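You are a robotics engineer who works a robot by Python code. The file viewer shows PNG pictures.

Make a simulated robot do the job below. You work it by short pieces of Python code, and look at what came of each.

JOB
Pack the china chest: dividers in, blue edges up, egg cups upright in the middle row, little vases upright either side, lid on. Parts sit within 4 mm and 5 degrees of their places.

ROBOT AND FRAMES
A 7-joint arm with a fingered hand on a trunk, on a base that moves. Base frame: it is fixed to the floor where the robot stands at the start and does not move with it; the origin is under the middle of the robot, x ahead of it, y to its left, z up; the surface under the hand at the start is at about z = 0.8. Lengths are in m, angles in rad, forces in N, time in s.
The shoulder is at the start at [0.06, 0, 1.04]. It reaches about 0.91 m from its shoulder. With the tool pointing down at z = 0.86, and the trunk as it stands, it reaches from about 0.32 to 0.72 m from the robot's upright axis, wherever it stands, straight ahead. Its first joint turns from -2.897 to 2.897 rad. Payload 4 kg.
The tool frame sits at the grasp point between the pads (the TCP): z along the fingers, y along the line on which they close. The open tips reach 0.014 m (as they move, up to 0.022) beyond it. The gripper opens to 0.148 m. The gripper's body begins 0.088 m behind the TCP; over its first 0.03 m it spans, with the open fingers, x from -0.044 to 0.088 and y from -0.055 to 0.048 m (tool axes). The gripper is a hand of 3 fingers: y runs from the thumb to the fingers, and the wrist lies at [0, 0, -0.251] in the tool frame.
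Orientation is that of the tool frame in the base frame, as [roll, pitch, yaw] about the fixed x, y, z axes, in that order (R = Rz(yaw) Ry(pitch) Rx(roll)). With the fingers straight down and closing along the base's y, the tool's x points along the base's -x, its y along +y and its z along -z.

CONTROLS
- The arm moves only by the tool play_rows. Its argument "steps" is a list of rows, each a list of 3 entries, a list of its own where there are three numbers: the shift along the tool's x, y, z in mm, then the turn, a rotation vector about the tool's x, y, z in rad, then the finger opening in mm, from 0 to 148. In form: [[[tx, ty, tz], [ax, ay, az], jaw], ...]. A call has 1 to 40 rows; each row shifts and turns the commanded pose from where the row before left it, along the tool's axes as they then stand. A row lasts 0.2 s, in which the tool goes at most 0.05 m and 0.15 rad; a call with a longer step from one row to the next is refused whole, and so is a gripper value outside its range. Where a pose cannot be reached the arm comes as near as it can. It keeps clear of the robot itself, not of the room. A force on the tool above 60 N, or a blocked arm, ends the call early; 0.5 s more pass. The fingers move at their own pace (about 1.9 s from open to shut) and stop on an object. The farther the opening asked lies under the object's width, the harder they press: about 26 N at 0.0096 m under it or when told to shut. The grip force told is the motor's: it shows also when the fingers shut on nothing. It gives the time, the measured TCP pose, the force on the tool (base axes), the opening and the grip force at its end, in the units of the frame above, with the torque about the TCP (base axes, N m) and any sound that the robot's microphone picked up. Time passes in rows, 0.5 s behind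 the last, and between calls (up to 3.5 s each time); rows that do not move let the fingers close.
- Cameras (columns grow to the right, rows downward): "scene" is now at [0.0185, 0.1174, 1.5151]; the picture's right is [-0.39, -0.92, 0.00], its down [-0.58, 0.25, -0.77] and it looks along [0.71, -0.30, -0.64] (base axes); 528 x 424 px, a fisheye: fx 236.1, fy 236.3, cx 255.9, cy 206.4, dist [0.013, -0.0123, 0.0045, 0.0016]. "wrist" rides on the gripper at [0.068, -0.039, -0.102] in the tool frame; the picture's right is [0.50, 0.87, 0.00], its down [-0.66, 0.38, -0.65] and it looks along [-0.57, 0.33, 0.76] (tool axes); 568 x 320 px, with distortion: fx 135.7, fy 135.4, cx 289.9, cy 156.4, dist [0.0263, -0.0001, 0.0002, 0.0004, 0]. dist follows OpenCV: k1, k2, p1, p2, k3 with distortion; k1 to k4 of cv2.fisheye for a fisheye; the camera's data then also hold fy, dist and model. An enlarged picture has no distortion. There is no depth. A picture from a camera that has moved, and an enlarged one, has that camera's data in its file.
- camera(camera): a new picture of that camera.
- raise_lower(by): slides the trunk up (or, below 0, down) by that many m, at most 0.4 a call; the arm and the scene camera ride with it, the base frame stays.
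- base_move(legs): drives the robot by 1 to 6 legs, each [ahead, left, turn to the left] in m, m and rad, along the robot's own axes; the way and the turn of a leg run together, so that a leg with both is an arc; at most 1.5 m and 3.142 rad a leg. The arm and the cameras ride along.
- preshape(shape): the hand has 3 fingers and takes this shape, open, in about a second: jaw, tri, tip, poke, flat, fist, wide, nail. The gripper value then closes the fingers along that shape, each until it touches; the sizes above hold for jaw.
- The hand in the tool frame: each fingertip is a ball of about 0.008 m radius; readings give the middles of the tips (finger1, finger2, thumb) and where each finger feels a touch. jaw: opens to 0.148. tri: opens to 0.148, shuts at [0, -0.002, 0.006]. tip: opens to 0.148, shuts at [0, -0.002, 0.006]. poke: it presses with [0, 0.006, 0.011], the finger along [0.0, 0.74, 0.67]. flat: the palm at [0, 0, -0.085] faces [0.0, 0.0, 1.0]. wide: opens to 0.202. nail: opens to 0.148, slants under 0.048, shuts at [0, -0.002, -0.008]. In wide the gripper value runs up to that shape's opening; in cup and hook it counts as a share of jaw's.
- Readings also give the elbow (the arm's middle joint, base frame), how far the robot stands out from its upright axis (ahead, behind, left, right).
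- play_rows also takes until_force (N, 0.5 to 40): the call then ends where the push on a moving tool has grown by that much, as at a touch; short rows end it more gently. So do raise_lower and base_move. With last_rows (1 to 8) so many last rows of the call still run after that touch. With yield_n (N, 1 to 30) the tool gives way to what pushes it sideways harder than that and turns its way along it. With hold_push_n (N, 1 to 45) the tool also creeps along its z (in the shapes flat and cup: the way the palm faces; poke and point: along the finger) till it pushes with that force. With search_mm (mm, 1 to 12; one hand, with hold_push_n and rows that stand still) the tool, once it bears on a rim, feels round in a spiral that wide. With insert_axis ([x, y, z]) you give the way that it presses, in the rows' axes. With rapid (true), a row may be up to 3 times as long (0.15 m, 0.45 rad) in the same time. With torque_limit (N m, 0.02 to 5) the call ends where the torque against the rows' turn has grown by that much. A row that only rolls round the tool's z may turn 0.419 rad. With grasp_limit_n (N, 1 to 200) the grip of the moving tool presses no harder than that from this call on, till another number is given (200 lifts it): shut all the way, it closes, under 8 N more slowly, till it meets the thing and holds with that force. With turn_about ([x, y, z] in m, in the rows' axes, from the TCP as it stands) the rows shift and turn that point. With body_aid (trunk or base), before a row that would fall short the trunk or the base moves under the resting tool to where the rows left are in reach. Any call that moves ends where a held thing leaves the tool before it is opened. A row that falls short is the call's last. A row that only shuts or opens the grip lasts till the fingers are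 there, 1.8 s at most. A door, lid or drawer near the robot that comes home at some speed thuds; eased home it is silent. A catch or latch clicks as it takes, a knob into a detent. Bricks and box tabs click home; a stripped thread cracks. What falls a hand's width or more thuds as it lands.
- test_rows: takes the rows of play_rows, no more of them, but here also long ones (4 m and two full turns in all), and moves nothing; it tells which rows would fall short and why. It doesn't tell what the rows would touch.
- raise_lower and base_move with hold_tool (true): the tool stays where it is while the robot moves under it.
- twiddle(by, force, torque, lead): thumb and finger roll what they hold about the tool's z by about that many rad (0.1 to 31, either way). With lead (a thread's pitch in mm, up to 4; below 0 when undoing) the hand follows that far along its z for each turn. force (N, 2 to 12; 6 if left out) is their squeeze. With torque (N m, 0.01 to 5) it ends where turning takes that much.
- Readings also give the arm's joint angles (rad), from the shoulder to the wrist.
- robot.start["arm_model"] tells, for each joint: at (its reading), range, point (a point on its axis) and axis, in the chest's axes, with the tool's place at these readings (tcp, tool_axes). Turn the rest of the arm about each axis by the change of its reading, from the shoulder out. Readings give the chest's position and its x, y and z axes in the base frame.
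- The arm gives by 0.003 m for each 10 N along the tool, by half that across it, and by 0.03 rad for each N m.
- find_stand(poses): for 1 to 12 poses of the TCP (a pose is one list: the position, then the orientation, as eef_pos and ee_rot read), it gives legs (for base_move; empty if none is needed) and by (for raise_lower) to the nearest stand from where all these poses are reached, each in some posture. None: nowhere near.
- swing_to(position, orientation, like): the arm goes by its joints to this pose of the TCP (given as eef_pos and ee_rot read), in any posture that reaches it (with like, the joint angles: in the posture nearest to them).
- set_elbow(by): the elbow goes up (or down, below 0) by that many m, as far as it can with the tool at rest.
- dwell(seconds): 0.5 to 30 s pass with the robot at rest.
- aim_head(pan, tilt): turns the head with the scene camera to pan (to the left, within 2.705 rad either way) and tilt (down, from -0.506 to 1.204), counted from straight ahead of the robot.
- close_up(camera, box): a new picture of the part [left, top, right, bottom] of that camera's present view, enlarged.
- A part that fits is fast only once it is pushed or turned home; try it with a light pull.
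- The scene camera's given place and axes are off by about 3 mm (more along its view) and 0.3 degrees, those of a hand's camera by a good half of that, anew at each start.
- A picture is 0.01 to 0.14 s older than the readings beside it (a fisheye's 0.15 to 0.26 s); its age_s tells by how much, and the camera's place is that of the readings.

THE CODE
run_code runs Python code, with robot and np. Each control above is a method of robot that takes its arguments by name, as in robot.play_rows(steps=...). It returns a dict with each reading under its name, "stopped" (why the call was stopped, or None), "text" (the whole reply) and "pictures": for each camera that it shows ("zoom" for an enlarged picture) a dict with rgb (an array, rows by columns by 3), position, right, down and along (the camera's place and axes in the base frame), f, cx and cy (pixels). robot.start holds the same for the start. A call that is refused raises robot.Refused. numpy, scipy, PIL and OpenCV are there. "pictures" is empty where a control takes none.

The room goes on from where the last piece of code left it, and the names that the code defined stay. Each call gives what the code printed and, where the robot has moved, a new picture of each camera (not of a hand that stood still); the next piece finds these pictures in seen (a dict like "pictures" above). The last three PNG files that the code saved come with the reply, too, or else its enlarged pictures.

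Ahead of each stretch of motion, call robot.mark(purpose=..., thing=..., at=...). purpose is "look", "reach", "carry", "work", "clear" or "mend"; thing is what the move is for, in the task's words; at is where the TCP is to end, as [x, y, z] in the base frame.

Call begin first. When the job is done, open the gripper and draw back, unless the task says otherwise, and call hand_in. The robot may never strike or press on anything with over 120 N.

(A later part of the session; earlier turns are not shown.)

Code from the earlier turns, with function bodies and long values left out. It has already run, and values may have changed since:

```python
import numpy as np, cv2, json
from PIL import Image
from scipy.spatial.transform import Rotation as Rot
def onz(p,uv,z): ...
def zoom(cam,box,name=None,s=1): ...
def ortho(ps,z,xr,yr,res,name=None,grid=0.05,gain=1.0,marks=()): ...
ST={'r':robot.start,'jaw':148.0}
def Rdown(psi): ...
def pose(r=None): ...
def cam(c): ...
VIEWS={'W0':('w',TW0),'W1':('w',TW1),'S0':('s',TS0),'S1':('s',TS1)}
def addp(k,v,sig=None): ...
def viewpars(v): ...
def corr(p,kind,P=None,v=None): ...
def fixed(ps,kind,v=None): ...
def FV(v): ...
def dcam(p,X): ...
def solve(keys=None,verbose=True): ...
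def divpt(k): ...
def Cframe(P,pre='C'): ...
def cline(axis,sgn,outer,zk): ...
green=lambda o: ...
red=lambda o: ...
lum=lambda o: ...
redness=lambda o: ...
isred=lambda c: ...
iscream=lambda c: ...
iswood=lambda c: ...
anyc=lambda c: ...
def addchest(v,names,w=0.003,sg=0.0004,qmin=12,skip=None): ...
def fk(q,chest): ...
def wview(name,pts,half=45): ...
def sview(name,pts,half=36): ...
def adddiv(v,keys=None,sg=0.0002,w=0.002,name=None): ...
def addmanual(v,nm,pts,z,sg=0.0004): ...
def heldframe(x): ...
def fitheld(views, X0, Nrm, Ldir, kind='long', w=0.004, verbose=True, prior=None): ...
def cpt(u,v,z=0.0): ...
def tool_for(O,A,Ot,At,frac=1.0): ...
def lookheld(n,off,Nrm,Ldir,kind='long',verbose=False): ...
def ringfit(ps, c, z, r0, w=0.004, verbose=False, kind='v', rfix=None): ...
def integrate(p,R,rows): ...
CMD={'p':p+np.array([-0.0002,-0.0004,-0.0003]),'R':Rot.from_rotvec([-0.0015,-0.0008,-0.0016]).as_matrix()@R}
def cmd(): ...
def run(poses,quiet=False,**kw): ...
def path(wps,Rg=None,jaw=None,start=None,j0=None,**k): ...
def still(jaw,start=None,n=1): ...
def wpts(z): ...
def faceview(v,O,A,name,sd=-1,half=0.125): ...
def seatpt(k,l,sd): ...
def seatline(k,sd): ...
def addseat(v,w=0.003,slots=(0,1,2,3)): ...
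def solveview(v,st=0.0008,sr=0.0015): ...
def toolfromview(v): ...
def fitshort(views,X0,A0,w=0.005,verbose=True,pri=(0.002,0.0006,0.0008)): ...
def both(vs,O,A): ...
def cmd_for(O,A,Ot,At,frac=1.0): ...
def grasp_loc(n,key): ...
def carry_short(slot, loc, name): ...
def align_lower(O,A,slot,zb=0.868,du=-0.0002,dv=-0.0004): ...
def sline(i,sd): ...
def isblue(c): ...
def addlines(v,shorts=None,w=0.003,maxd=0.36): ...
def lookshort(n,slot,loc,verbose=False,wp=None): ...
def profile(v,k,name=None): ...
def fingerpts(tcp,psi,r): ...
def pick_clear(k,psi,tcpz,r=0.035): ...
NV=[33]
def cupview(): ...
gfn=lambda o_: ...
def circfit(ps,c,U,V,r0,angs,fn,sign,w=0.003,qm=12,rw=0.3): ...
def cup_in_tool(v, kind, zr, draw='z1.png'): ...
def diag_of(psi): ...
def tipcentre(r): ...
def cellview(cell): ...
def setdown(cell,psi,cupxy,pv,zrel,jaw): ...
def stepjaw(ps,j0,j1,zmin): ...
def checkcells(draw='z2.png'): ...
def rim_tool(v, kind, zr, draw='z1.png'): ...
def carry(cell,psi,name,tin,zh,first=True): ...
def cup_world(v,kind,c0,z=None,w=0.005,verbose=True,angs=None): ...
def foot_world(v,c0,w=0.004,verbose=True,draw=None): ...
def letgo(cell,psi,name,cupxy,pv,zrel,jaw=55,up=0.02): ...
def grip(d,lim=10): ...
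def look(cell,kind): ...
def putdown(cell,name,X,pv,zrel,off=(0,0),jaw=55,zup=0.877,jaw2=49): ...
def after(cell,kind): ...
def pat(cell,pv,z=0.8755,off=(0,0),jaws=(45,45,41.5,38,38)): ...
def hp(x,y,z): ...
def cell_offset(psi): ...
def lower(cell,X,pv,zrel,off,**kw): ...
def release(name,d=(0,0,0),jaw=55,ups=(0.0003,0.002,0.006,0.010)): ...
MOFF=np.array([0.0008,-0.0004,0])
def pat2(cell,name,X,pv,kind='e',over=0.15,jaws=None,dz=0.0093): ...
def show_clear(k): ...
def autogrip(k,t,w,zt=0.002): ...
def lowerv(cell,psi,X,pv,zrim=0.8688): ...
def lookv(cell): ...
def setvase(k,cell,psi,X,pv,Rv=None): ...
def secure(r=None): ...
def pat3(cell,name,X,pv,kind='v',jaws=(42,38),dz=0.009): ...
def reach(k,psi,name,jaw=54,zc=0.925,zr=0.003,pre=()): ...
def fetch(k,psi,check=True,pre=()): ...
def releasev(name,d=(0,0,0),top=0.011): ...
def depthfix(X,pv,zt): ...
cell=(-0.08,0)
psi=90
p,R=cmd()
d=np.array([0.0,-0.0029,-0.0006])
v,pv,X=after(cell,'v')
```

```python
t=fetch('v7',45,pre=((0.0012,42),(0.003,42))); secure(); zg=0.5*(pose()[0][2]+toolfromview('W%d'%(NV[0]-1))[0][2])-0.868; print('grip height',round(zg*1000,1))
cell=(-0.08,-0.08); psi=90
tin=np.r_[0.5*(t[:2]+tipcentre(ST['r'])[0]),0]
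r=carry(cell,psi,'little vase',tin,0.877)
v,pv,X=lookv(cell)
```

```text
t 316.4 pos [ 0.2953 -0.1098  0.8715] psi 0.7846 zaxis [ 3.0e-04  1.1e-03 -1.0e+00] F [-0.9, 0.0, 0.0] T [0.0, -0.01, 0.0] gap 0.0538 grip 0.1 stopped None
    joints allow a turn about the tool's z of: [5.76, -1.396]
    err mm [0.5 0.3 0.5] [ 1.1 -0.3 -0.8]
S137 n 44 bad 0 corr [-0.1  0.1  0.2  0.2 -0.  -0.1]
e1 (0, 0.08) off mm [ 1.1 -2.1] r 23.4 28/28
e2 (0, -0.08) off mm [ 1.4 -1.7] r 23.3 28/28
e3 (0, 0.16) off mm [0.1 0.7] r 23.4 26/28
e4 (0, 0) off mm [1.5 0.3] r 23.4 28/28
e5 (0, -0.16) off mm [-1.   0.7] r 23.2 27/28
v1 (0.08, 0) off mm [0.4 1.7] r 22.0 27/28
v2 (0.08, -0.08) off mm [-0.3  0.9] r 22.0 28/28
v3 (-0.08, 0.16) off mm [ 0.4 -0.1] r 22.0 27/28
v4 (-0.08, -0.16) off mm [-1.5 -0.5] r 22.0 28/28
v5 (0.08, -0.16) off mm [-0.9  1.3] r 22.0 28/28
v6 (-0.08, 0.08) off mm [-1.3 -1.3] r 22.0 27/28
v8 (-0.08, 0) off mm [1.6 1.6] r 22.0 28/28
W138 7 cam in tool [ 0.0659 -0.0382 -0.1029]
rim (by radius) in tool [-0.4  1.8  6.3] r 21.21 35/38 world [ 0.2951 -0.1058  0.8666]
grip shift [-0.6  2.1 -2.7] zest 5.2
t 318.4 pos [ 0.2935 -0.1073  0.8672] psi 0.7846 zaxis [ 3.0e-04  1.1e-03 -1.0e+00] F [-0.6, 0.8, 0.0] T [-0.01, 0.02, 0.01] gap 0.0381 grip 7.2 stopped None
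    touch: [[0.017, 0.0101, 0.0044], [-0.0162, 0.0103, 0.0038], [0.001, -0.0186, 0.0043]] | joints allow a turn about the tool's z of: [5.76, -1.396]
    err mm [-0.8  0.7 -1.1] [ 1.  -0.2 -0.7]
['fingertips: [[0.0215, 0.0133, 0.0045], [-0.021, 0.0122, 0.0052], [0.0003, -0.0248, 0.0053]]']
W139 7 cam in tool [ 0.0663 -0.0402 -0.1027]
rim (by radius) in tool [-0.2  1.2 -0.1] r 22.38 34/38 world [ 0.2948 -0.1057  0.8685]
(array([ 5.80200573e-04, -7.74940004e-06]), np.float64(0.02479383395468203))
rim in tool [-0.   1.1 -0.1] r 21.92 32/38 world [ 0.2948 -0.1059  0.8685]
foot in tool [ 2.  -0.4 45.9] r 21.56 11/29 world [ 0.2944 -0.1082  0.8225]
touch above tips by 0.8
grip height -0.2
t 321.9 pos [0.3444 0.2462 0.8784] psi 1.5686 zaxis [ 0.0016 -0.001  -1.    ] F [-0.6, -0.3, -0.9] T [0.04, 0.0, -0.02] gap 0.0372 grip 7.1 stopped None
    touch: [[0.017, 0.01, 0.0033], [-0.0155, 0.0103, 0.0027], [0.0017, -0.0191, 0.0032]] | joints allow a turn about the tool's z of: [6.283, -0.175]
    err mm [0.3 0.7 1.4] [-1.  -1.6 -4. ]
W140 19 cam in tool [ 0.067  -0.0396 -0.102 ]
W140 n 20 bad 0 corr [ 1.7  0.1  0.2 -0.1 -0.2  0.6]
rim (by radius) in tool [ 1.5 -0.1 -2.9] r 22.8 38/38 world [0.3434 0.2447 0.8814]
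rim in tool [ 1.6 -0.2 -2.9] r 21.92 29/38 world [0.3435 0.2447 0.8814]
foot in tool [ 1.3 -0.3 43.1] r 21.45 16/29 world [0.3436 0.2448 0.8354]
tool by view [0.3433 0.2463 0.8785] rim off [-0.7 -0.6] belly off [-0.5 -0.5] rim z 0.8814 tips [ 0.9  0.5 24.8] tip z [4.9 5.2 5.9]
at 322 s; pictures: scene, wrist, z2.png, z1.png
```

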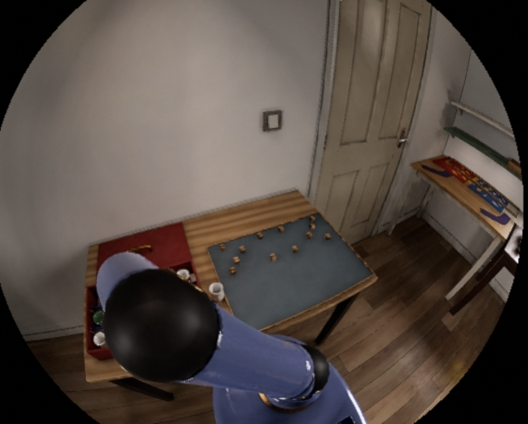

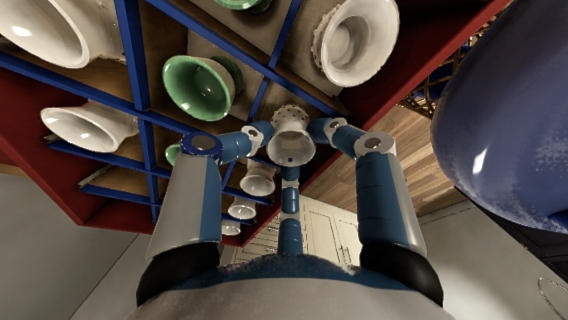

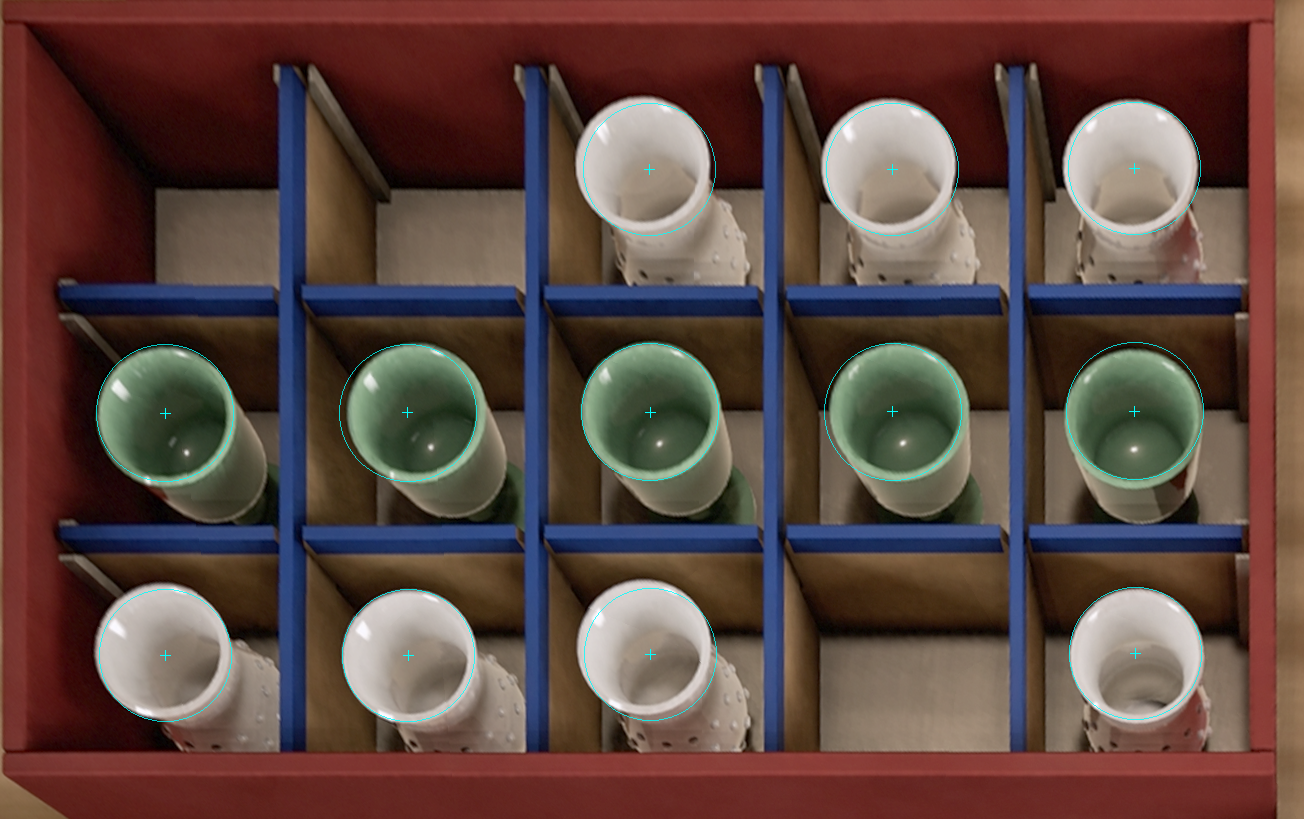

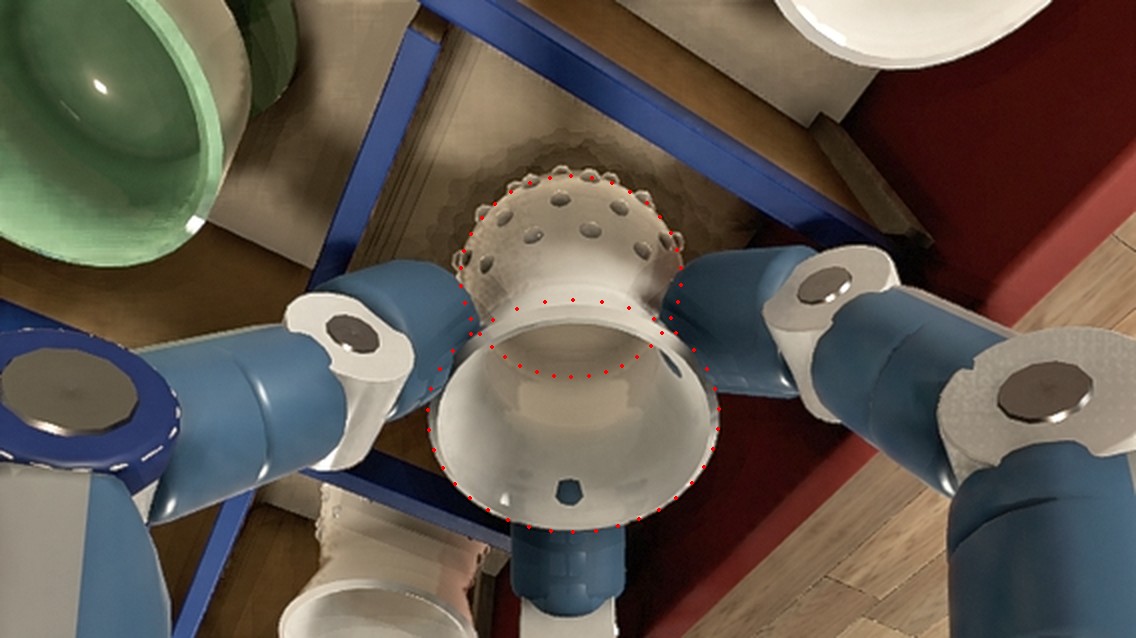

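```python
X[2]=pv[2]+0.0016
v,pv,X=setvase('v7',cell,psi,X,pv)
```

```text
shift [ -0.    0.5 -11.8]
t 322.8 pos [0.3455 0.2462 0.8651] psi 1.5686 zaxis [ 0.0016 -0.001  -1.    ] F [0.4, -0.4, 0.9] T [0.03, 0.02, -0.01] gap 0.0372 grip 7.7 stopped None
    touch: [[0.0166, 0.0098, 0.0046], [-0.0177, 0.0103, 0.0029], [0.0019, -0.0193, 0.0033]] | joints allow a turn about the tool's z of: [6.283, -0.175]
    err mm [ 1.4  0.1 -0.3] [-0.9 -1.4 -3.4]
W141 19 cam in tool [ 0.067  -0.038  -0.1023]
W141 n 17 bad 0 corr [ 1.2  0.3 -0.1 -0.   0.1 -0.1]
left [-0.1  0.1  0. ] rim z 0.8676
t 324.9 pos [0.3444 0.2461 0.8749] psi 1.5686 zaxis [ 0.0016  0.001  -1.    ] F [0.1, 0.3, -1.0] T [-0.02, -0.01, 0.02] gap 0.0491 grip 0.1 stopped None
    joints allow a turn about the tool's z of: [6.283, -0.175]
    err mm [ 0.1 -0.  -1.4] [ 1.3 -1.2 -2.9]
W142 19 cam in tool [ 0.0662 -0.0397 -0.1028]
W142 n 20 bad 0 corr [ 2.1  0.1 -0.5  0.2  0.2 -0. ]
W142 rim [0.3413 0.2451 0.868 ] r 22.0 40/45
W142 rim [0.3413 0.2451 0.868 ] r 22.0 43/45
tool [0.3436 0.2464 0.8763] rim off [-2.8 -0.2] foot off None tips [-0.8  1.3 32. ]
at 325 s; pictures: scene, wrist, z1.png
```

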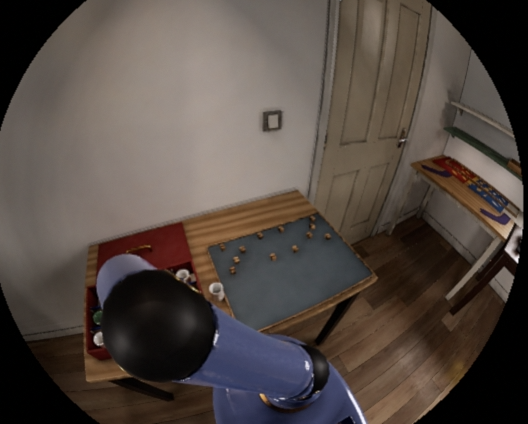

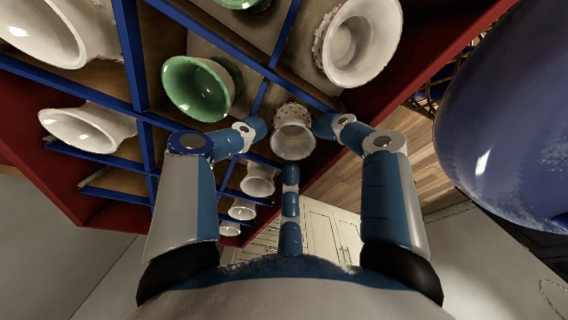

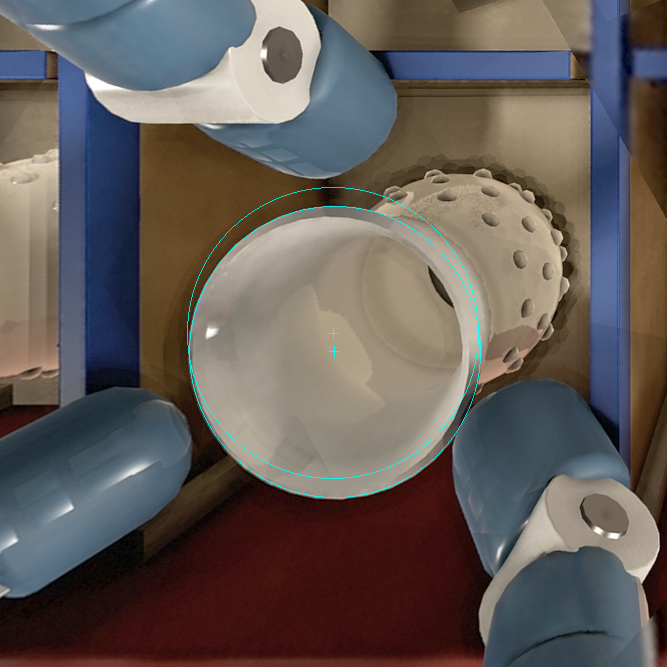

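```python
show_clear('v9')
r=reach('v9',0,'little vase',zr=0.003)
checkcells('z2.png')
w=cupview(); t=rim_tool(w,'v',0.003); _=cup_in_tool(w,'v',t[2])
```

```text
v9 [0.4188 0.0739 0.862 ] -180:-12 -165:-11 -150:-7 -135:0 -120:10 -105:0 -90:-7 -75:-11 -60:-12 -45:-11 -30:-7 -15:0 0:10 15:0 30:-7 45:-11 60:-12
t 328.5 pos [0.4176 0.075  0.8639] psi -0.0036 zaxis [-0.001  -0.0026 -1.    ] F [-0.9, 0.2, 0.6] T [0.01, 0.01, -0.02] gap 0.0547 grip 0.0 stopped None
    joints allow a turn about the tool's z of: [5.411, -1.222]
    err mm [-1.2  1.1 -1.1] [-2.6  1.  -3.6]
S143 n 12 bad 0 corr [ 0.2  0.2  0.1 -0.   0.1 -0.1]
e1 (0, 0.08) off mm [ 0.7 -1.8] r 22.8 10/28
e3 (0, 0.16) off mm [-0.2  0.4] r 23.5 26/28
v3 (-0.08, 0.16) off mm [ 0.2 -0.4] r 22.0 28/28
v4 (-0.08, -0.16) off mm [3.8 1. ] r 22.0 3/28
v5 (0.08, -0.16) off mm [-2.7 -3.3] r 22.0 3/28
v6 (-0.08, 0.08) off mm [-1.5 -1.5] r 22.0 28/28
v8 (-0.08, 0) off mm [1.4 1.4] r 22.0 13/28
W144 7 cam in tool [ 0.0664 -0.0387 -0.1029]
rim (by radius) in tool [-4.2  1.   8.3] r 20.81 28/38 world [0.4233 0.0764 0.8569]
rim in tool [-4.2  1.   8.3] r 21.91 30/38 world [0.4233 0.0764 0.8569]
foot in tool [-2.7  0.3 54.3] r 22.46 15/29 world [0.4218 0.0756 0.8109]
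at 329 s; pictures: scene, wrist, z2.png, z1.png
```

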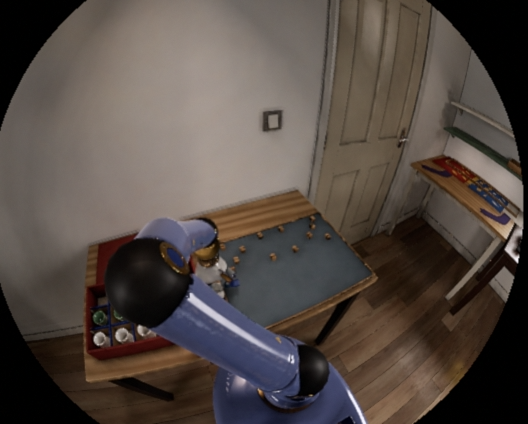

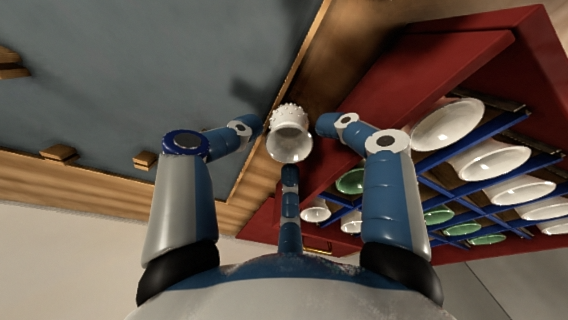

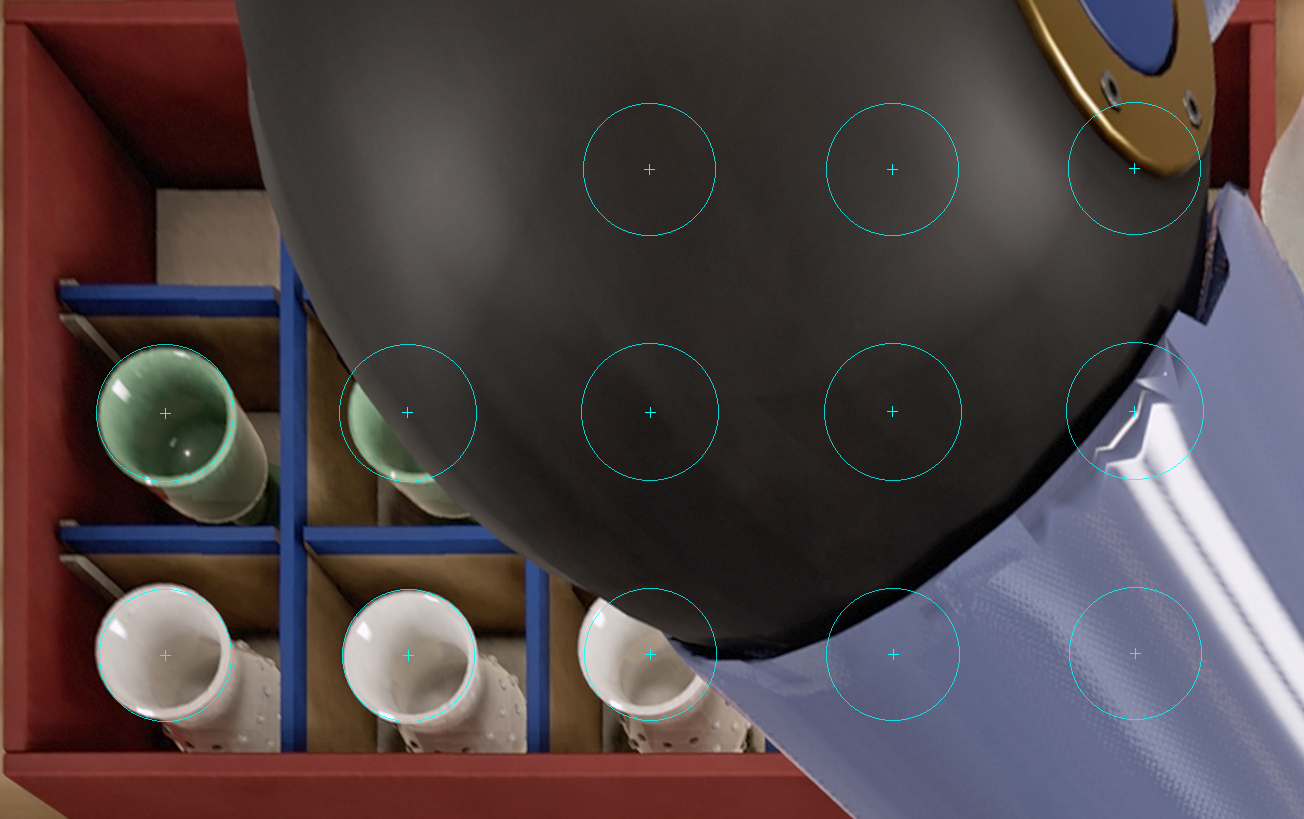

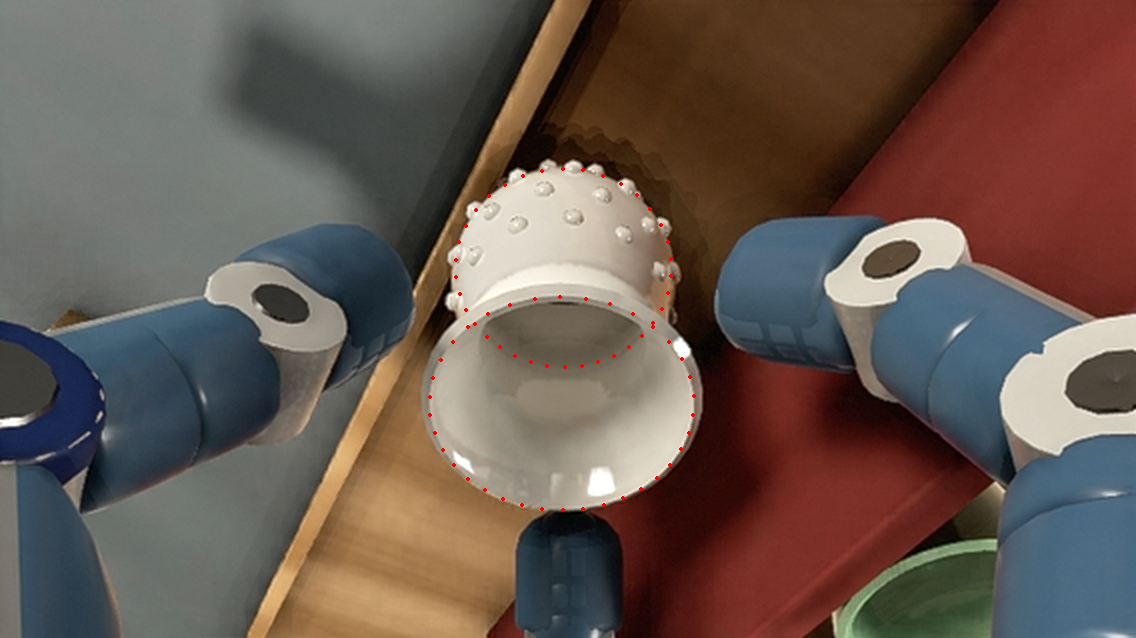

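```python
r=grip([0.0003,-0.0007,-0.0004]); secure()
w=cupview(); t=rim_tool(w,'v',0.002); print(tipcentre(r)); zg=0.5*(pose()[0][2]+toolfromview(w)[0][2])-0.862; print('grip height',round(zg*1000,1))
cell=(0.08,0.08); psi=-90
r=carry(cell,psi,'little vase',np.r_[tipcentre(r)[0]+MOFF[:2]*0.5,0],0.878)
v,pv,X=lookv(cell)
```

```text
t 330.3 pos [0.4194 0.075  0.8637] psi -0.0016 zaxis [-0.001  -0.0026 -1.    ] F [-0.1, -0.4, 0.2] T [-0.01, 0.02, -0.07] gap 0.0376 grip 10.1 stopped None
    touch: [[0.0172, 0.01, 0.0039], [-0.0175, 0.0104, 0.003], [0.0004, -0.0205, 0.0044]] | joints allow a turn about the tool's z of: [5.411, -1.222]
    err mm [ 0.5  1.6 -0.7] [-2.2  0.9 -1.1]
['fingertips: [[0.0222, 0.0119, 0.0052], [-0.0226, 0.0121, 0.0051], [0.0008, -0.0252, 0.0052]]']
touch above tips by 1.4
W145 7 cam in tool [ 0.068  -0.0394 -0.1031]
rim (by radius) in tool [-0.5  0.8  3.5] r 21.58 21/38 world [0.42   0.0754 0.8618]
(array([-0.00025299,  0.00012936]), np.float64(0.025351233126684615))
grip height 2.5
t 334.6 pos [0.5037 0.4072 0.8776] psi -1.5686 zaxis [ 0.0046  0.003  -1.    ] F [0.8, -0.3, -0.3] T [0.01, -0.01, -0.01] gap 0.0373 grip 10.1 stopped None
    touch: [[0.0164, 0.0095, 0.0036], [-0.0167, 0.0109, 0.0038], [0.0011, -0.0199, 0.0038]] | joints allow a turn about the tool's z of: [2.793, -3.491]
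    err mm [-0.8  1.7 -0.4] [ 3.  -4.6  0.4]
W146 19 cam in tool [ 0.0663 -0.0386 -0.1022]
W146 n 17 bad 0 corr [-0.4  0.3 -0.4 -0.4 -0.2  0.6]
rim (by radius) in tool [ 0.8  0.  -0. ] r 22.14 37/38 world [0.5037 0.4059 0.8788]
rim in tool [ 0.9 -0.  -0. ] r 21.92 34/38 world [0.5036 0.406  0.8788]
foot in tool [ 0.1  0.6 46. ] r 21.54 21/29 world [0.5044 0.4052 0.8328]
tool by view [0.5036 0.4051 0.8787] rim off [-0.2  0.3] belly off [ 0.6 -0.4] rim z 0.8788 tips [-0.3  0.2 25.4] tip z [5.2 4.6 5.2]
at 335 s; pictures: scene, wrist, z1.png
```

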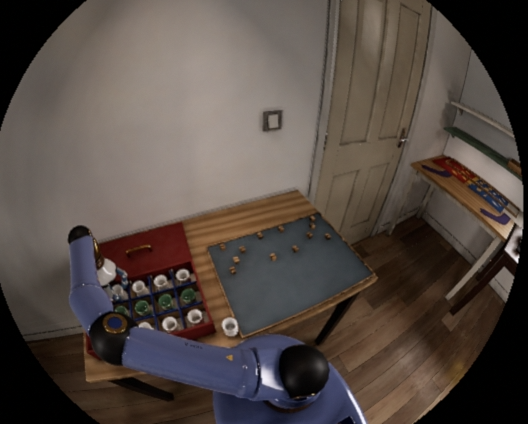

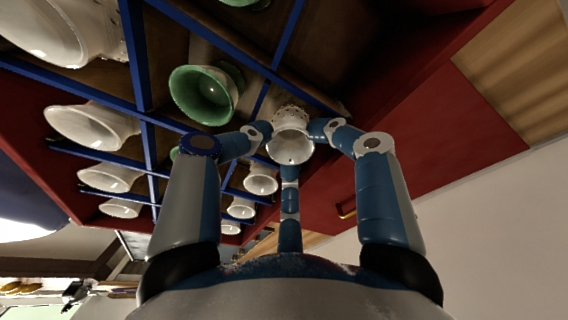

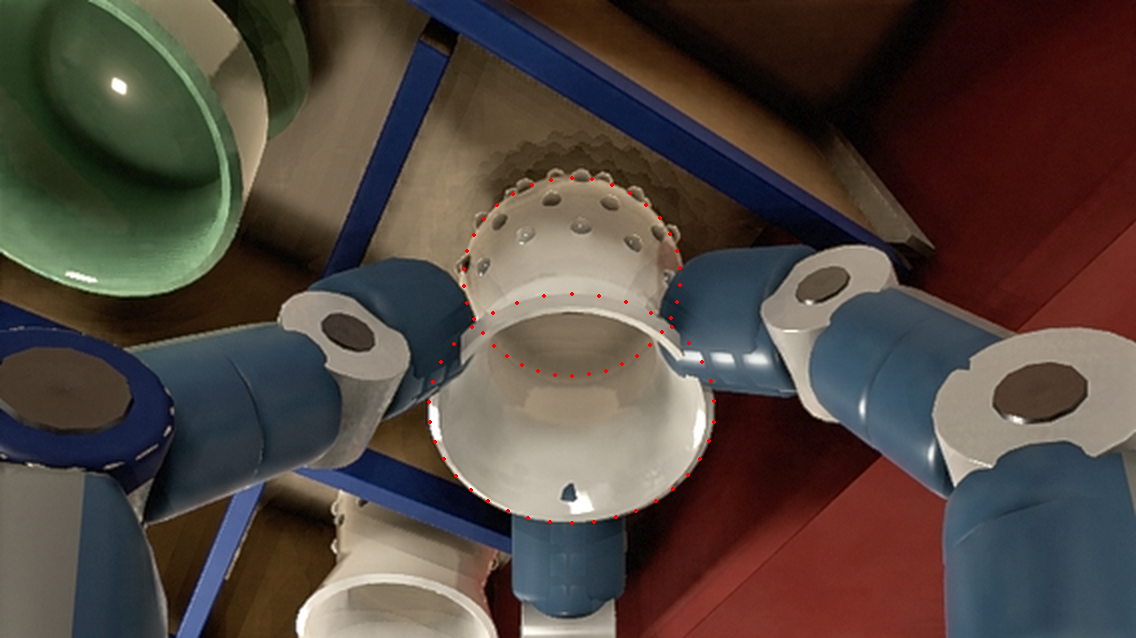

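```python
X[2]=pv[2]-0.0006
v,pv,X=setvase('v9',cell,psi,X,pv)
print(ST['r']['text'])
```

```text
shift [ 0.4  0.  -9.8]
t 335.5 pos [0.5032 0.4067 0.869 ] psi -1.5686 zaxis [ 0.0036  0.003  -1.    ] F [-0.6, 0.5, -0.5] T [-0.01, 0.01, -0.01] gap 0.0373 grip 10.0 stopped None
    touch: [[0.0176, 0.0089, 0.0043], [-0.0162, 0.0114, 0.0038], [0.0014, -0.0198, 0.0034]] | joints allow a turn about the tool's z of: [2.793, -3.491]
    err mm [-1.6  1.   0.9] [ 2.6 -2.9  0.3]
W147 19 cam in tool [ 0.067  -0.0369 -0.1004]
W147 n 10 bad 0 corr [-0.5  0.3 -0.6  0.4 -0.5 -0.3]
left [-0.5 -0.2  0. ] rim z 0.868
t 337.8 pos [0.5061 0.4067 0.8801] psi -1.5686 zaxis [ 0.0046  0.003  -1.    ] F [0.3, 0.4, -0.5] T [0.05, -0.01, 0.02] gap 0.049 grip 0.1 stopped None
    joints allow a turn about the tool's z of: [2.793, -3.491]
    err mm [1.6 0.8 0.9] [ 2.2 -3.5  0.3]
W148 19 cam in tool [ 0.0676 -0.0378 -0.1011]
W148 n 17 bad 1 corr [-0.7 -0.2 -0.  -0.8 -0.4  1.3]
W148 rim [0.5054 0.4055 0.868 ] r 21.4 42/45
W148 rim [0.5054 0.4054 0.868 ] r 21.3 44/45
tool [0.5062 0.4059 0.8794] rim off [ 1.6 -0.2] foot off None tips [ 0.9 -0.3 32.2]
time_s: 337.8
eef_pos: [0.5061, 0.4067, 0.8801]
ee_rot: [3.137, -0.003, 1.573]
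contact_force: [0.3, 0.4, -0.5]
wrist_torque: [0.05, -0.01, 0.02]
finger_gap: 0.049
gripper_force: 0.1
shape: jaw
fingertips: [[0.0286, 0.016, 0.0052], [-0.027, 0.0158, 0.0056], [-0.0002, -0.0324, 0.0061]]
joint angles: [1.915, -1.225, 1.897, 1.044, 1.11, 1.477, 0.258]
elbow: [0.1996, 0.2906, 1.1446]
joints allow a turn about the tool's z of: [2.793, -3.491]
trunk travel left (down, up): [-0.475, 0.115]
robot x, y, heading: [0.0029, -0.0041, 0.003]
stands out: [0.554, 0.285, 0.5, 0.261]
chest position: [-0.0001, 0.0008, 1.0402]
chest axes: [[1.0, 0.0, -0.0002], [0.0, 1.0, -0.0003], [0.0002, 0.0003, 1.0]]
head pan, tilt: [-0.405, 0.688]
at 338 s; pictures: scene, wrist, z1.png
```

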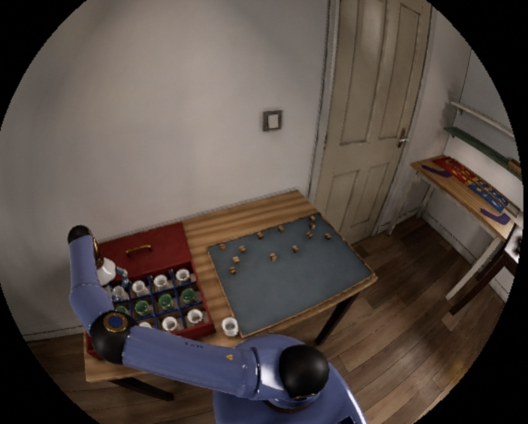

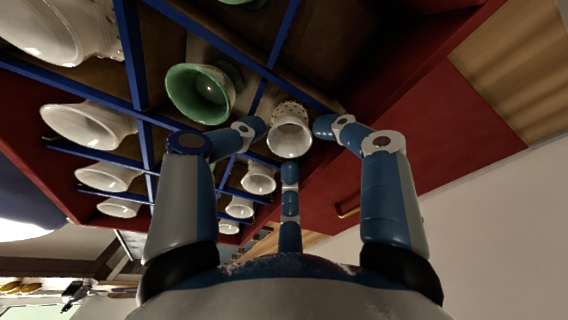

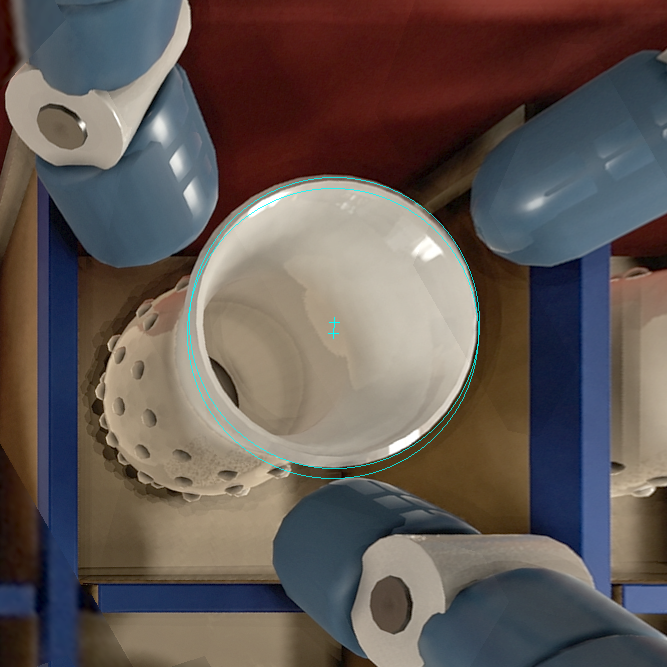

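```python
pts=[np.array([x,y,0.81]) for x in np.arange(0.58,0.87,0.07) for y in np.arange(0.12,0.56,0.07)]+[np.array([x,y,0.8]) for x in (0.2,0.27) for y in np.arange(-0.1,0.7,0.1)]
ps=sview('SL1',pts,half=30)
ortho(ps,0.81,(0.15,0.95),(-0.05,0.75),0.0008,'z1.png',0.05,1.3)
S=cam('scene'); z=zoom('scene',[40,300,260,424]); Image.fromarray(z['rgb']).resize((1056,848)).save('z2.png')
print(list(VIEWS.keys())[:12])
print(robot.start['text'][:1500])
```

```text
['W0', 'W1', 'S0', 'S1', 'W2', 'W3', 'S3', 'W4', 'S4', 'W5', 'S5', 'W6']
time_s: 0.0
eef_pos: [0.3779, 0.0629, 1.058]
ee_rot: [-3.139, 0.002, 3.141]
contact_force: [0.2, 0.0, 0.1]
wrist_torque: [0.04, -0.01, 0.0]
finger_gap: 0.1479
gripper_force: 0.0
shape: jaw
fingertips: [[0.0713, 0.0411, 0.0055], [-0.0707, 0.0411, 0.0059], [-0.001, -0.0822, 0.0066]]
joint angles: [-0.147, -0.093, 0.047, 1.99, 0.003, 1.243, -1.379]
elbow: [0.0631, 0.0029, 1.3789]
trunk travel left (down, up): [-0.475, 0.115]
robot x, y, heading: [0.0029, -0.0041, 0.003]
stands out: [0.46, 0.285, 0.309, 0.261]
chest position: [-0.0004, 0.0004, 1.0394]
chest axes: [[1.0, 0.0, 0.0], [0.0, 1.0, -0.0001], [0.0, 0.0001, 1.0]]
head pan, tilt: [-0.405, 0.688]
at 338 s; pictures: z1.png, z2.png
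```

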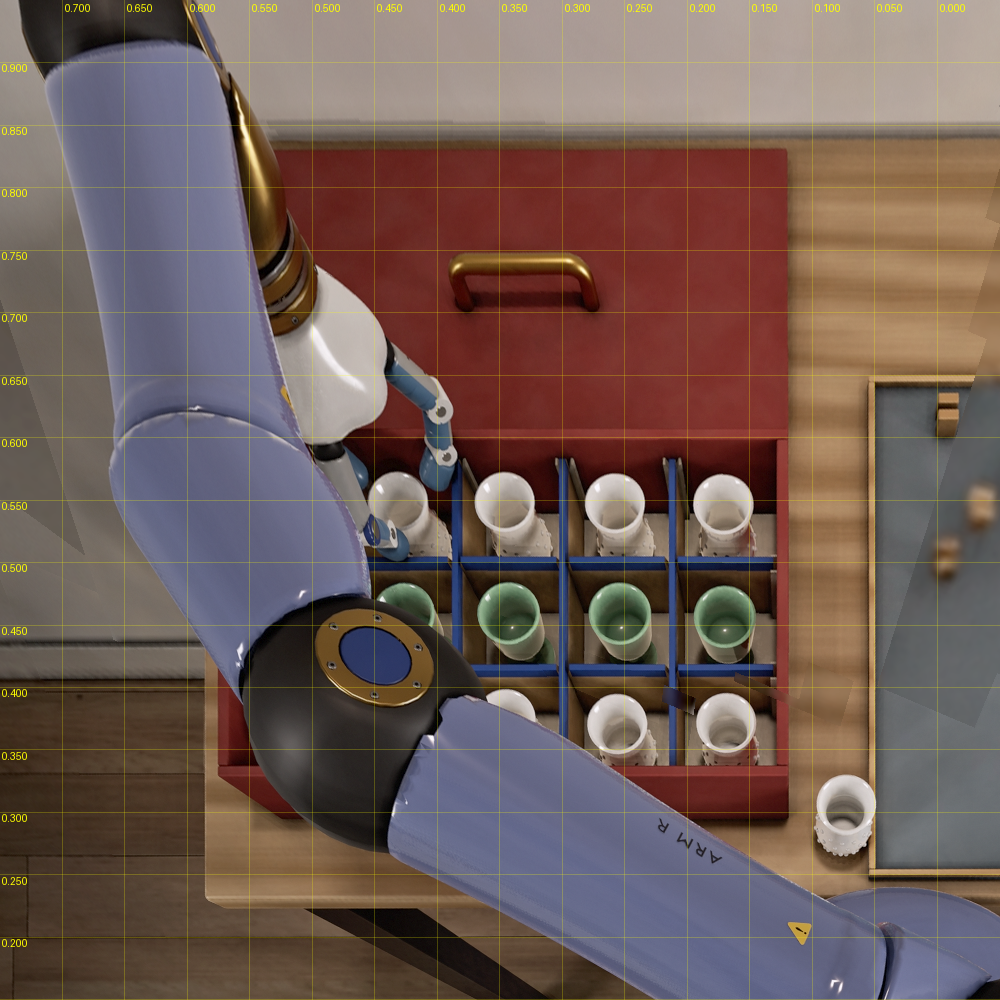

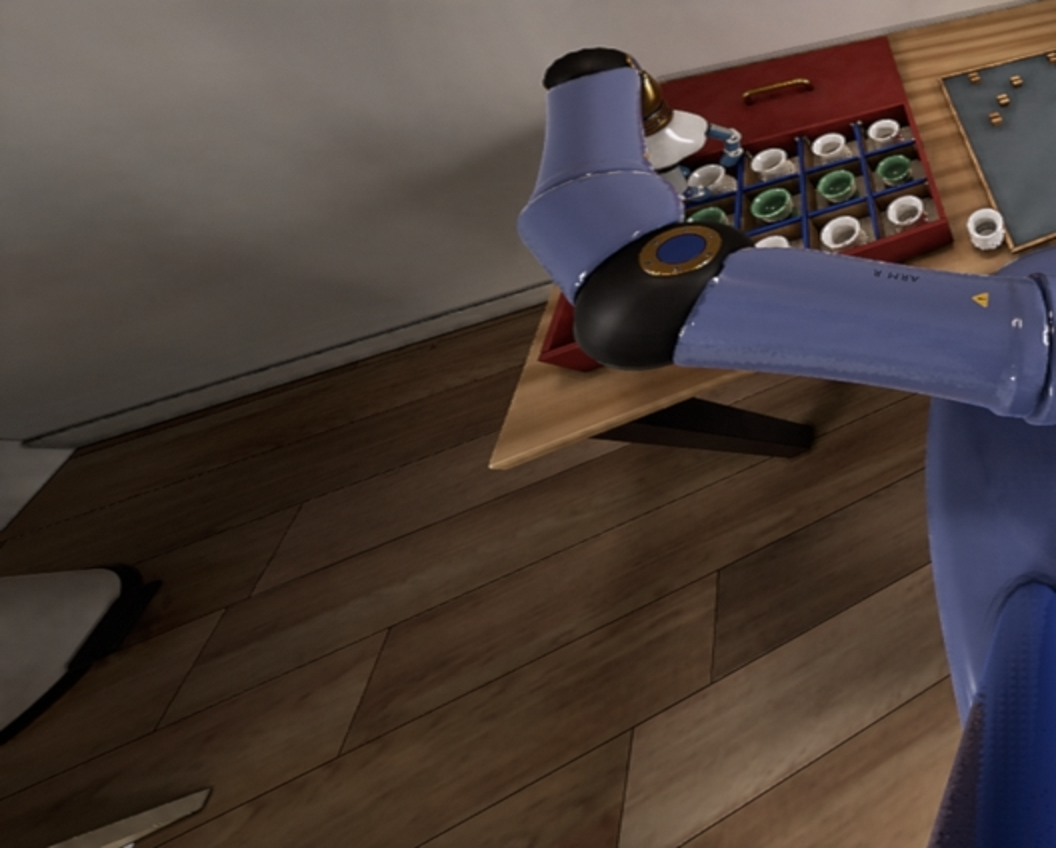

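```python
h,w_=z['rgb'].shape[:2]; print(h,w_)
for px in ((812,428),(808,452),(790,456)):
    print('leg foot',np.round(onz(z,(px[0]*w_/1056,px[1]*h/848),0.0),3))
print('table corner',np.round(onz(z,(490*w_/1056,466*h/848),0.8),3))
print('base edge',[np.round(onz(z,(a*w_/1056,b*h/848),0.25),3) for a,b in ((928,460),(935,580),(960,715))])
def eul(psi): return Rot.from_matrix(Rdown(np.radians(psi))).as_euler('xyz').tolist()
P=[[[0.2857,0.0757,0.865],eul(-150)],[[0.2857,0.0757,0.965],eul(-150)],[[0.504,0.4855,0.965],eul(-225)],[[0.504,0.4855,0.868],eul(-225)],
   [[0.707,0.326,0.84],eul(-90)],[[0.707,0.326,0.94],eul(-90)],[[0.424,0.3255,0.92],eul(-90)]]
for PP in (P,[p_[0]+p_[1] for p_ in P]):
    try:
        r=robot.find_stand(poses=PP); print(r['text']); break
    except Exception as e: print('ERR',e)
```

```text
528 528
leg foot [0.3   0.533 0.   ]
leg foot [0.258 0.543 0.   ]
leg foot [0.266 0.577 0.   ]
table corner [0.24  0.598 0.8  ]
base edge [array([0.126, 0.285, 0.25 ]), array([-0.021,  0.308,  0.25 ]), array([-0.154,  0.308,  0.25 ])]
ERR a pose must be a list of 6 entries
legs: [[0.225, 0.225, 0.0]]
by: -0.2
at 338 s; pictures: scene, wrist
```

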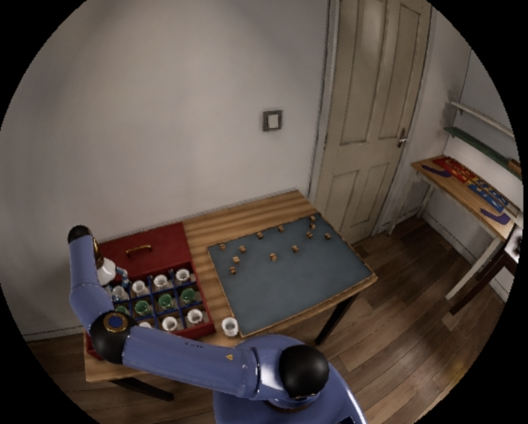

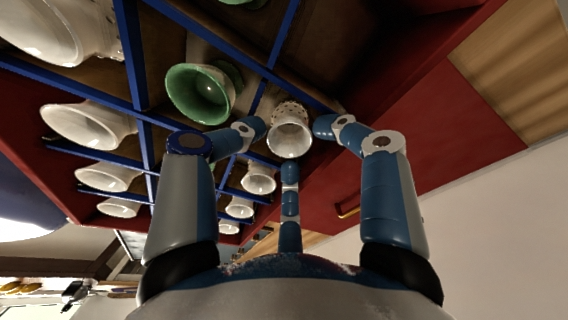

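```python
def eulR(R): return Rot.from_matrix(R).as_euler('xyz').tolist()
def Rtilt(psi,deg): return Rot.from_rotvec([0,-np.radians(deg),0]).as_matrix()@Rdown(np.radians(psi))
print(Rtilt(-90,15)[:,2])
A=[[0.2857,0.0757,0.865]+eul(-150),[0.2857,0.0757,0.965]+eul(-150)]
B=[[0.504,0.4855,0.965]+eul(-225),[0.504,0.4855,0.868]+eul(-225)]
def Cp(psi,d): return [[0.707,0.326,0.845]+eulR(Rtilt(psi,d)),[0.70,0.326,0.94]+eulR(Rtilt(psi,d)),[0.424,0.3255,0.92]+eulR(Rtilt(psi,d))]
for nm,PP in (('A',A),('B',B),('AB',A+B),('C0',Cp(-90,0)),('C15',Cp(-90,15)),('C25',Cp(-90,25)),('ABC15',A+B+Cp(-90,15)),('ABC25',A+B+Cp(-90,25))):
    print(nm,robot.find_stand(poses=PP)['text'].replace('\n',' '))
print(robot.start['arm_model'])
```

```text
[ 0.25881905  0.         -0.96592583]
A legs: [] by: -0.1
B legs: [[0.075, 0.15, 0.0]] by: 0.1
AB legs: [[0.0, 0.225, 0.0]] by: 0.1
C0 legs: [[0.3, -0.075, 0.0]] by: 0.1
C15 legs: [[0.075, 0.15, 0.0]] by: 0.1
C25 legs: [[0.075, 0.075, 0.0]] by: 0.1
ABC15 legs: [[0.225, 0.225, 0.0]] by: -0.2
ABC25 legs: [[0.0, 0.225, 0.0]] by: 0.1
{'at': [-0.14608, -0.09163, 0.04765, 1.99002, 0.00332, 1.24233, -1.37794], 'range': [[-2.86234, 2.86234], [-1.46608, 2.05949], [-2.56563, 2.56563], [0.03491, 2.56563], [-2.86234, 2.86234], [-2.00713, 2.00713], [-3.00197, 3.00197]], 'point': [[0.06, -0.0001, -0.1617], [0.06, -0.0001, 0.0002], [0.0508, -0.0014, 0.1008], [0.0652, 0.0024, 0.3387], [0.1729, 0.0235, 0.34], [0.3773, 0.0633, 0.2692], [0.3773, 0.0632, 0.1992]], 'axis': [[0.0, 0.0001, -1.0], [-0.1455, 0.9894, 0.0001], [-0.0906, -0.0134, 0.9958], [-0.1923, 0.9813, -0.0043], [0.9294, 0.1807, -0.3217], [-0.1912, 0.9815, -0.0011], [0.001, -0.0009, -1.0]], 'slides': [False, False, False, False, False, False, False], 'tcp': [0.3775, 0.063, 0.0186], 'tool_axes': [[-1.0, 0.0004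, -0.001], [0.0004, 1.0, -0.0009], [0.001, -0.0009, -1.0]]}
at 338 s; pictures: scene, wrist
```

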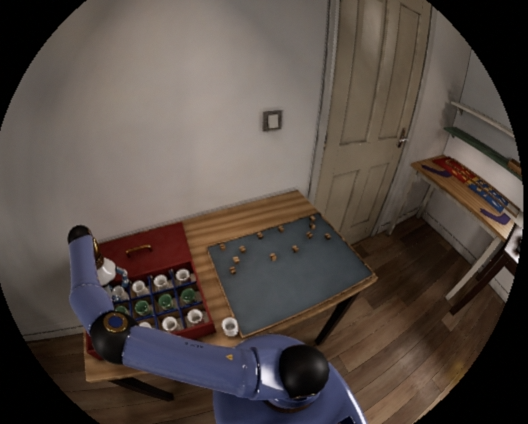

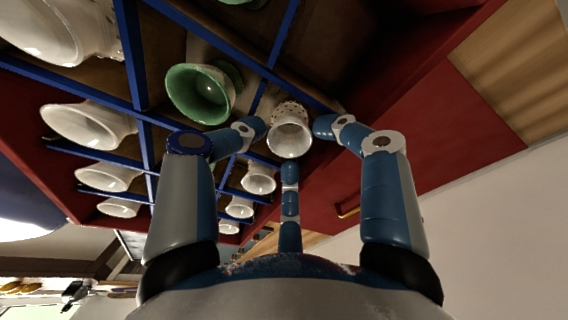

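```python
p,R=cmd(); tgt=np.array([0.46,0.33,0.94])
robot.mark(purpose='clear',thing='little vase',at=tgt.tolist())
ps=path([[p[0],p[1],0.94],tgt],R,ST['jaw'],rad=0.035,v0=0.008,v1=0.012)
r=run(ps)
robot.mark(purpose='reach',thing='little vase',at=[0.2857,0.0757,0.865])
r=robot.base_move(legs=[[0,0.24,0]],hold_tool=True); ST['r']=r; print(r['text'])
```

```text
t 339.4 pos [0.459  0.3305 0.9403] psi -1.5696 zaxis [ 0.0046  0.005  -1.    ] F [0.5, -0.7, -0.3] T [-0.01, 0.02, 0.02] gap 0.0494 grip 0.1 stopped None
    joints allow a turn about the tool's z of: [2.967, -3.316]
    err mm [-1.   0.5  0.3] [ 3.8 -2.9 -0.8]
time_s: 344.9
eef_pos: [0.4594, 0.3358, 0.9393]
ee_rot: [3.137, -0.002, 1.579]
contact_force: [-0.8, -0.2, 0.0]
wrist_torque: [0.01, 0.0, 0.01]
finger_gap: 0.0494
gripper_force: 0.1
shape: jaw
fingertips: [[0.0286, 0.016, 0.0052], [-0.0275, 0.0157, 0.0057], [-0.0002, -0.0324, 0.0061]]
joint angles: [1.89, -0.841, 1.651, 1.93, 0.894, 1.276, -0.548]
elbow: [0.1709, 0.4758, 1.2635]
trunk travel left (down, up): [-0.476, 0.114]
robot x, y, heading: [-0.0012, 0.2455, 0.005]
stands out: [0.511, 0.285, 0.311, 0.295]
chest position: [-0.0002, 0.2441, 1.0408]
chest axes: [[1.0, 0.0058, 0.0], [-0.0058, 1.0, 0.0], [0.0, 0.0, 1.0]]
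head pan, tilt: [-0.405, 0.688]
at 345 s; pictures: scene, wrist
```

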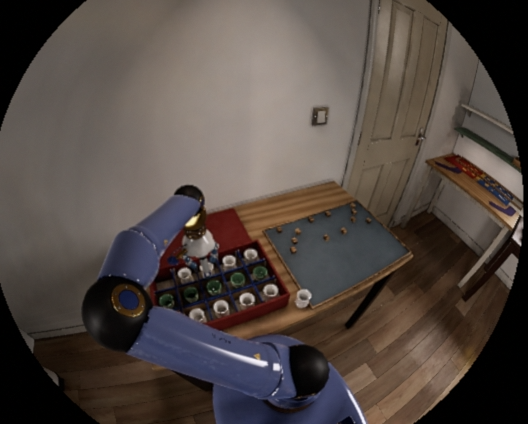

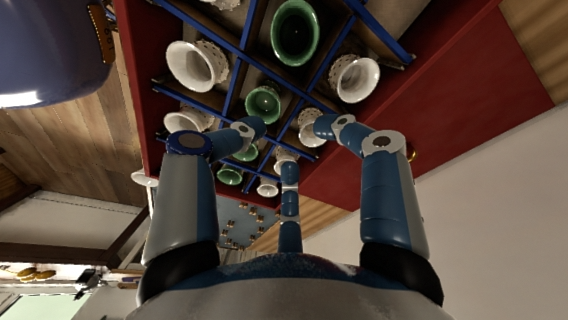

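```python
CMD['p'],CMD['R']=pose()
n=NV[0]; NV[0]+=1; v='W%d'%n
wview(v,[cpt(a,b,0.866) for a in np.arange(-0.12,0.121,0.06) for b in np.arange(-0.12,0.21,0.06)])
print(addlines(v,w=0.006,maxd=0.32)); solveview(v,st=0.004,sr=0.006)
print(addlines(v,w=0.002,maxd=0.32)); solveview(v,st=0.004,sr=0.006)
pv,Rv=toolfromview(v); print('tool by view',np.round(pv,4),np.round(Rot.from_matrix(Rv@pose()[1].T).as_rotvec()*1000,1),pose()[0])
mk=[tuple(cpt(a,b)[:2]) for a in (-0.04,0.04) for b in (-0.12,-0.04,0.04,0.12)]
ortho(FV(v),0.866,(0.28,0.57),(0.10,0.55),0.0004,'z1.png',0,1.5,marks=mk)
n=NV[0]; NV[0]+=1; vs='S%d'%n
sview(vs,[cpt(a,b,0.866) for a in (-0.16,-0.08,0,0.08) for b in (-0.24,-0.16,-0.08,0,0.08,0.16)],half=30)
ortho(FV(vs),0.866,(0.24,0.57),(0.03,0.55),0.0004,'z2.png',0,1.3,marks=mk+[(0.2857,0.0757,0.0218)])
```

```text
W149 22 cam in tool [ 0.0682 -0.0394 -0.1033]
{'LF': [0.2, 0.2, 0.2, 0.1, 0.2, 0.0, 0.0, -0.0], 'LN': [-0.0, 0.0, -0.1], 0: [0.5, 0.7], 1: [-1.5, -1.1, -1.1, -0.9], 2: [-0.2, -0.1, -0.0, 0.1, 0.1], 3: [-1.3, -1.2, -1.0]}
W149 n 25 bad 3 corr [-0.4  0.3  0.8  2.6  1.   1.3]
{'LF': [-0.1, -0.1, -0.0, -0.1, -0.0, -0.1, -0.0, -0.0], 'LN': [0.2, 0.2, 0.1], 0: [0.1, 0.2], 1: [-1.4, -1.3, -1.2, -1.2], 2: [0.0, 0.1, 0.2, 0.3, 0.3], 3: [-0.4, -0.3, -0.2]}
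W149 n 25 bad 2 corr [-0.3  0.3  0.8  2.5  0.9  1.3]
tool by view [0.459  0.3356 0.9403] [2.6 1.1 2.2] [0.4594 0.3358 0.9393]
at 345 s; pictures: z1.png, z2.png
```

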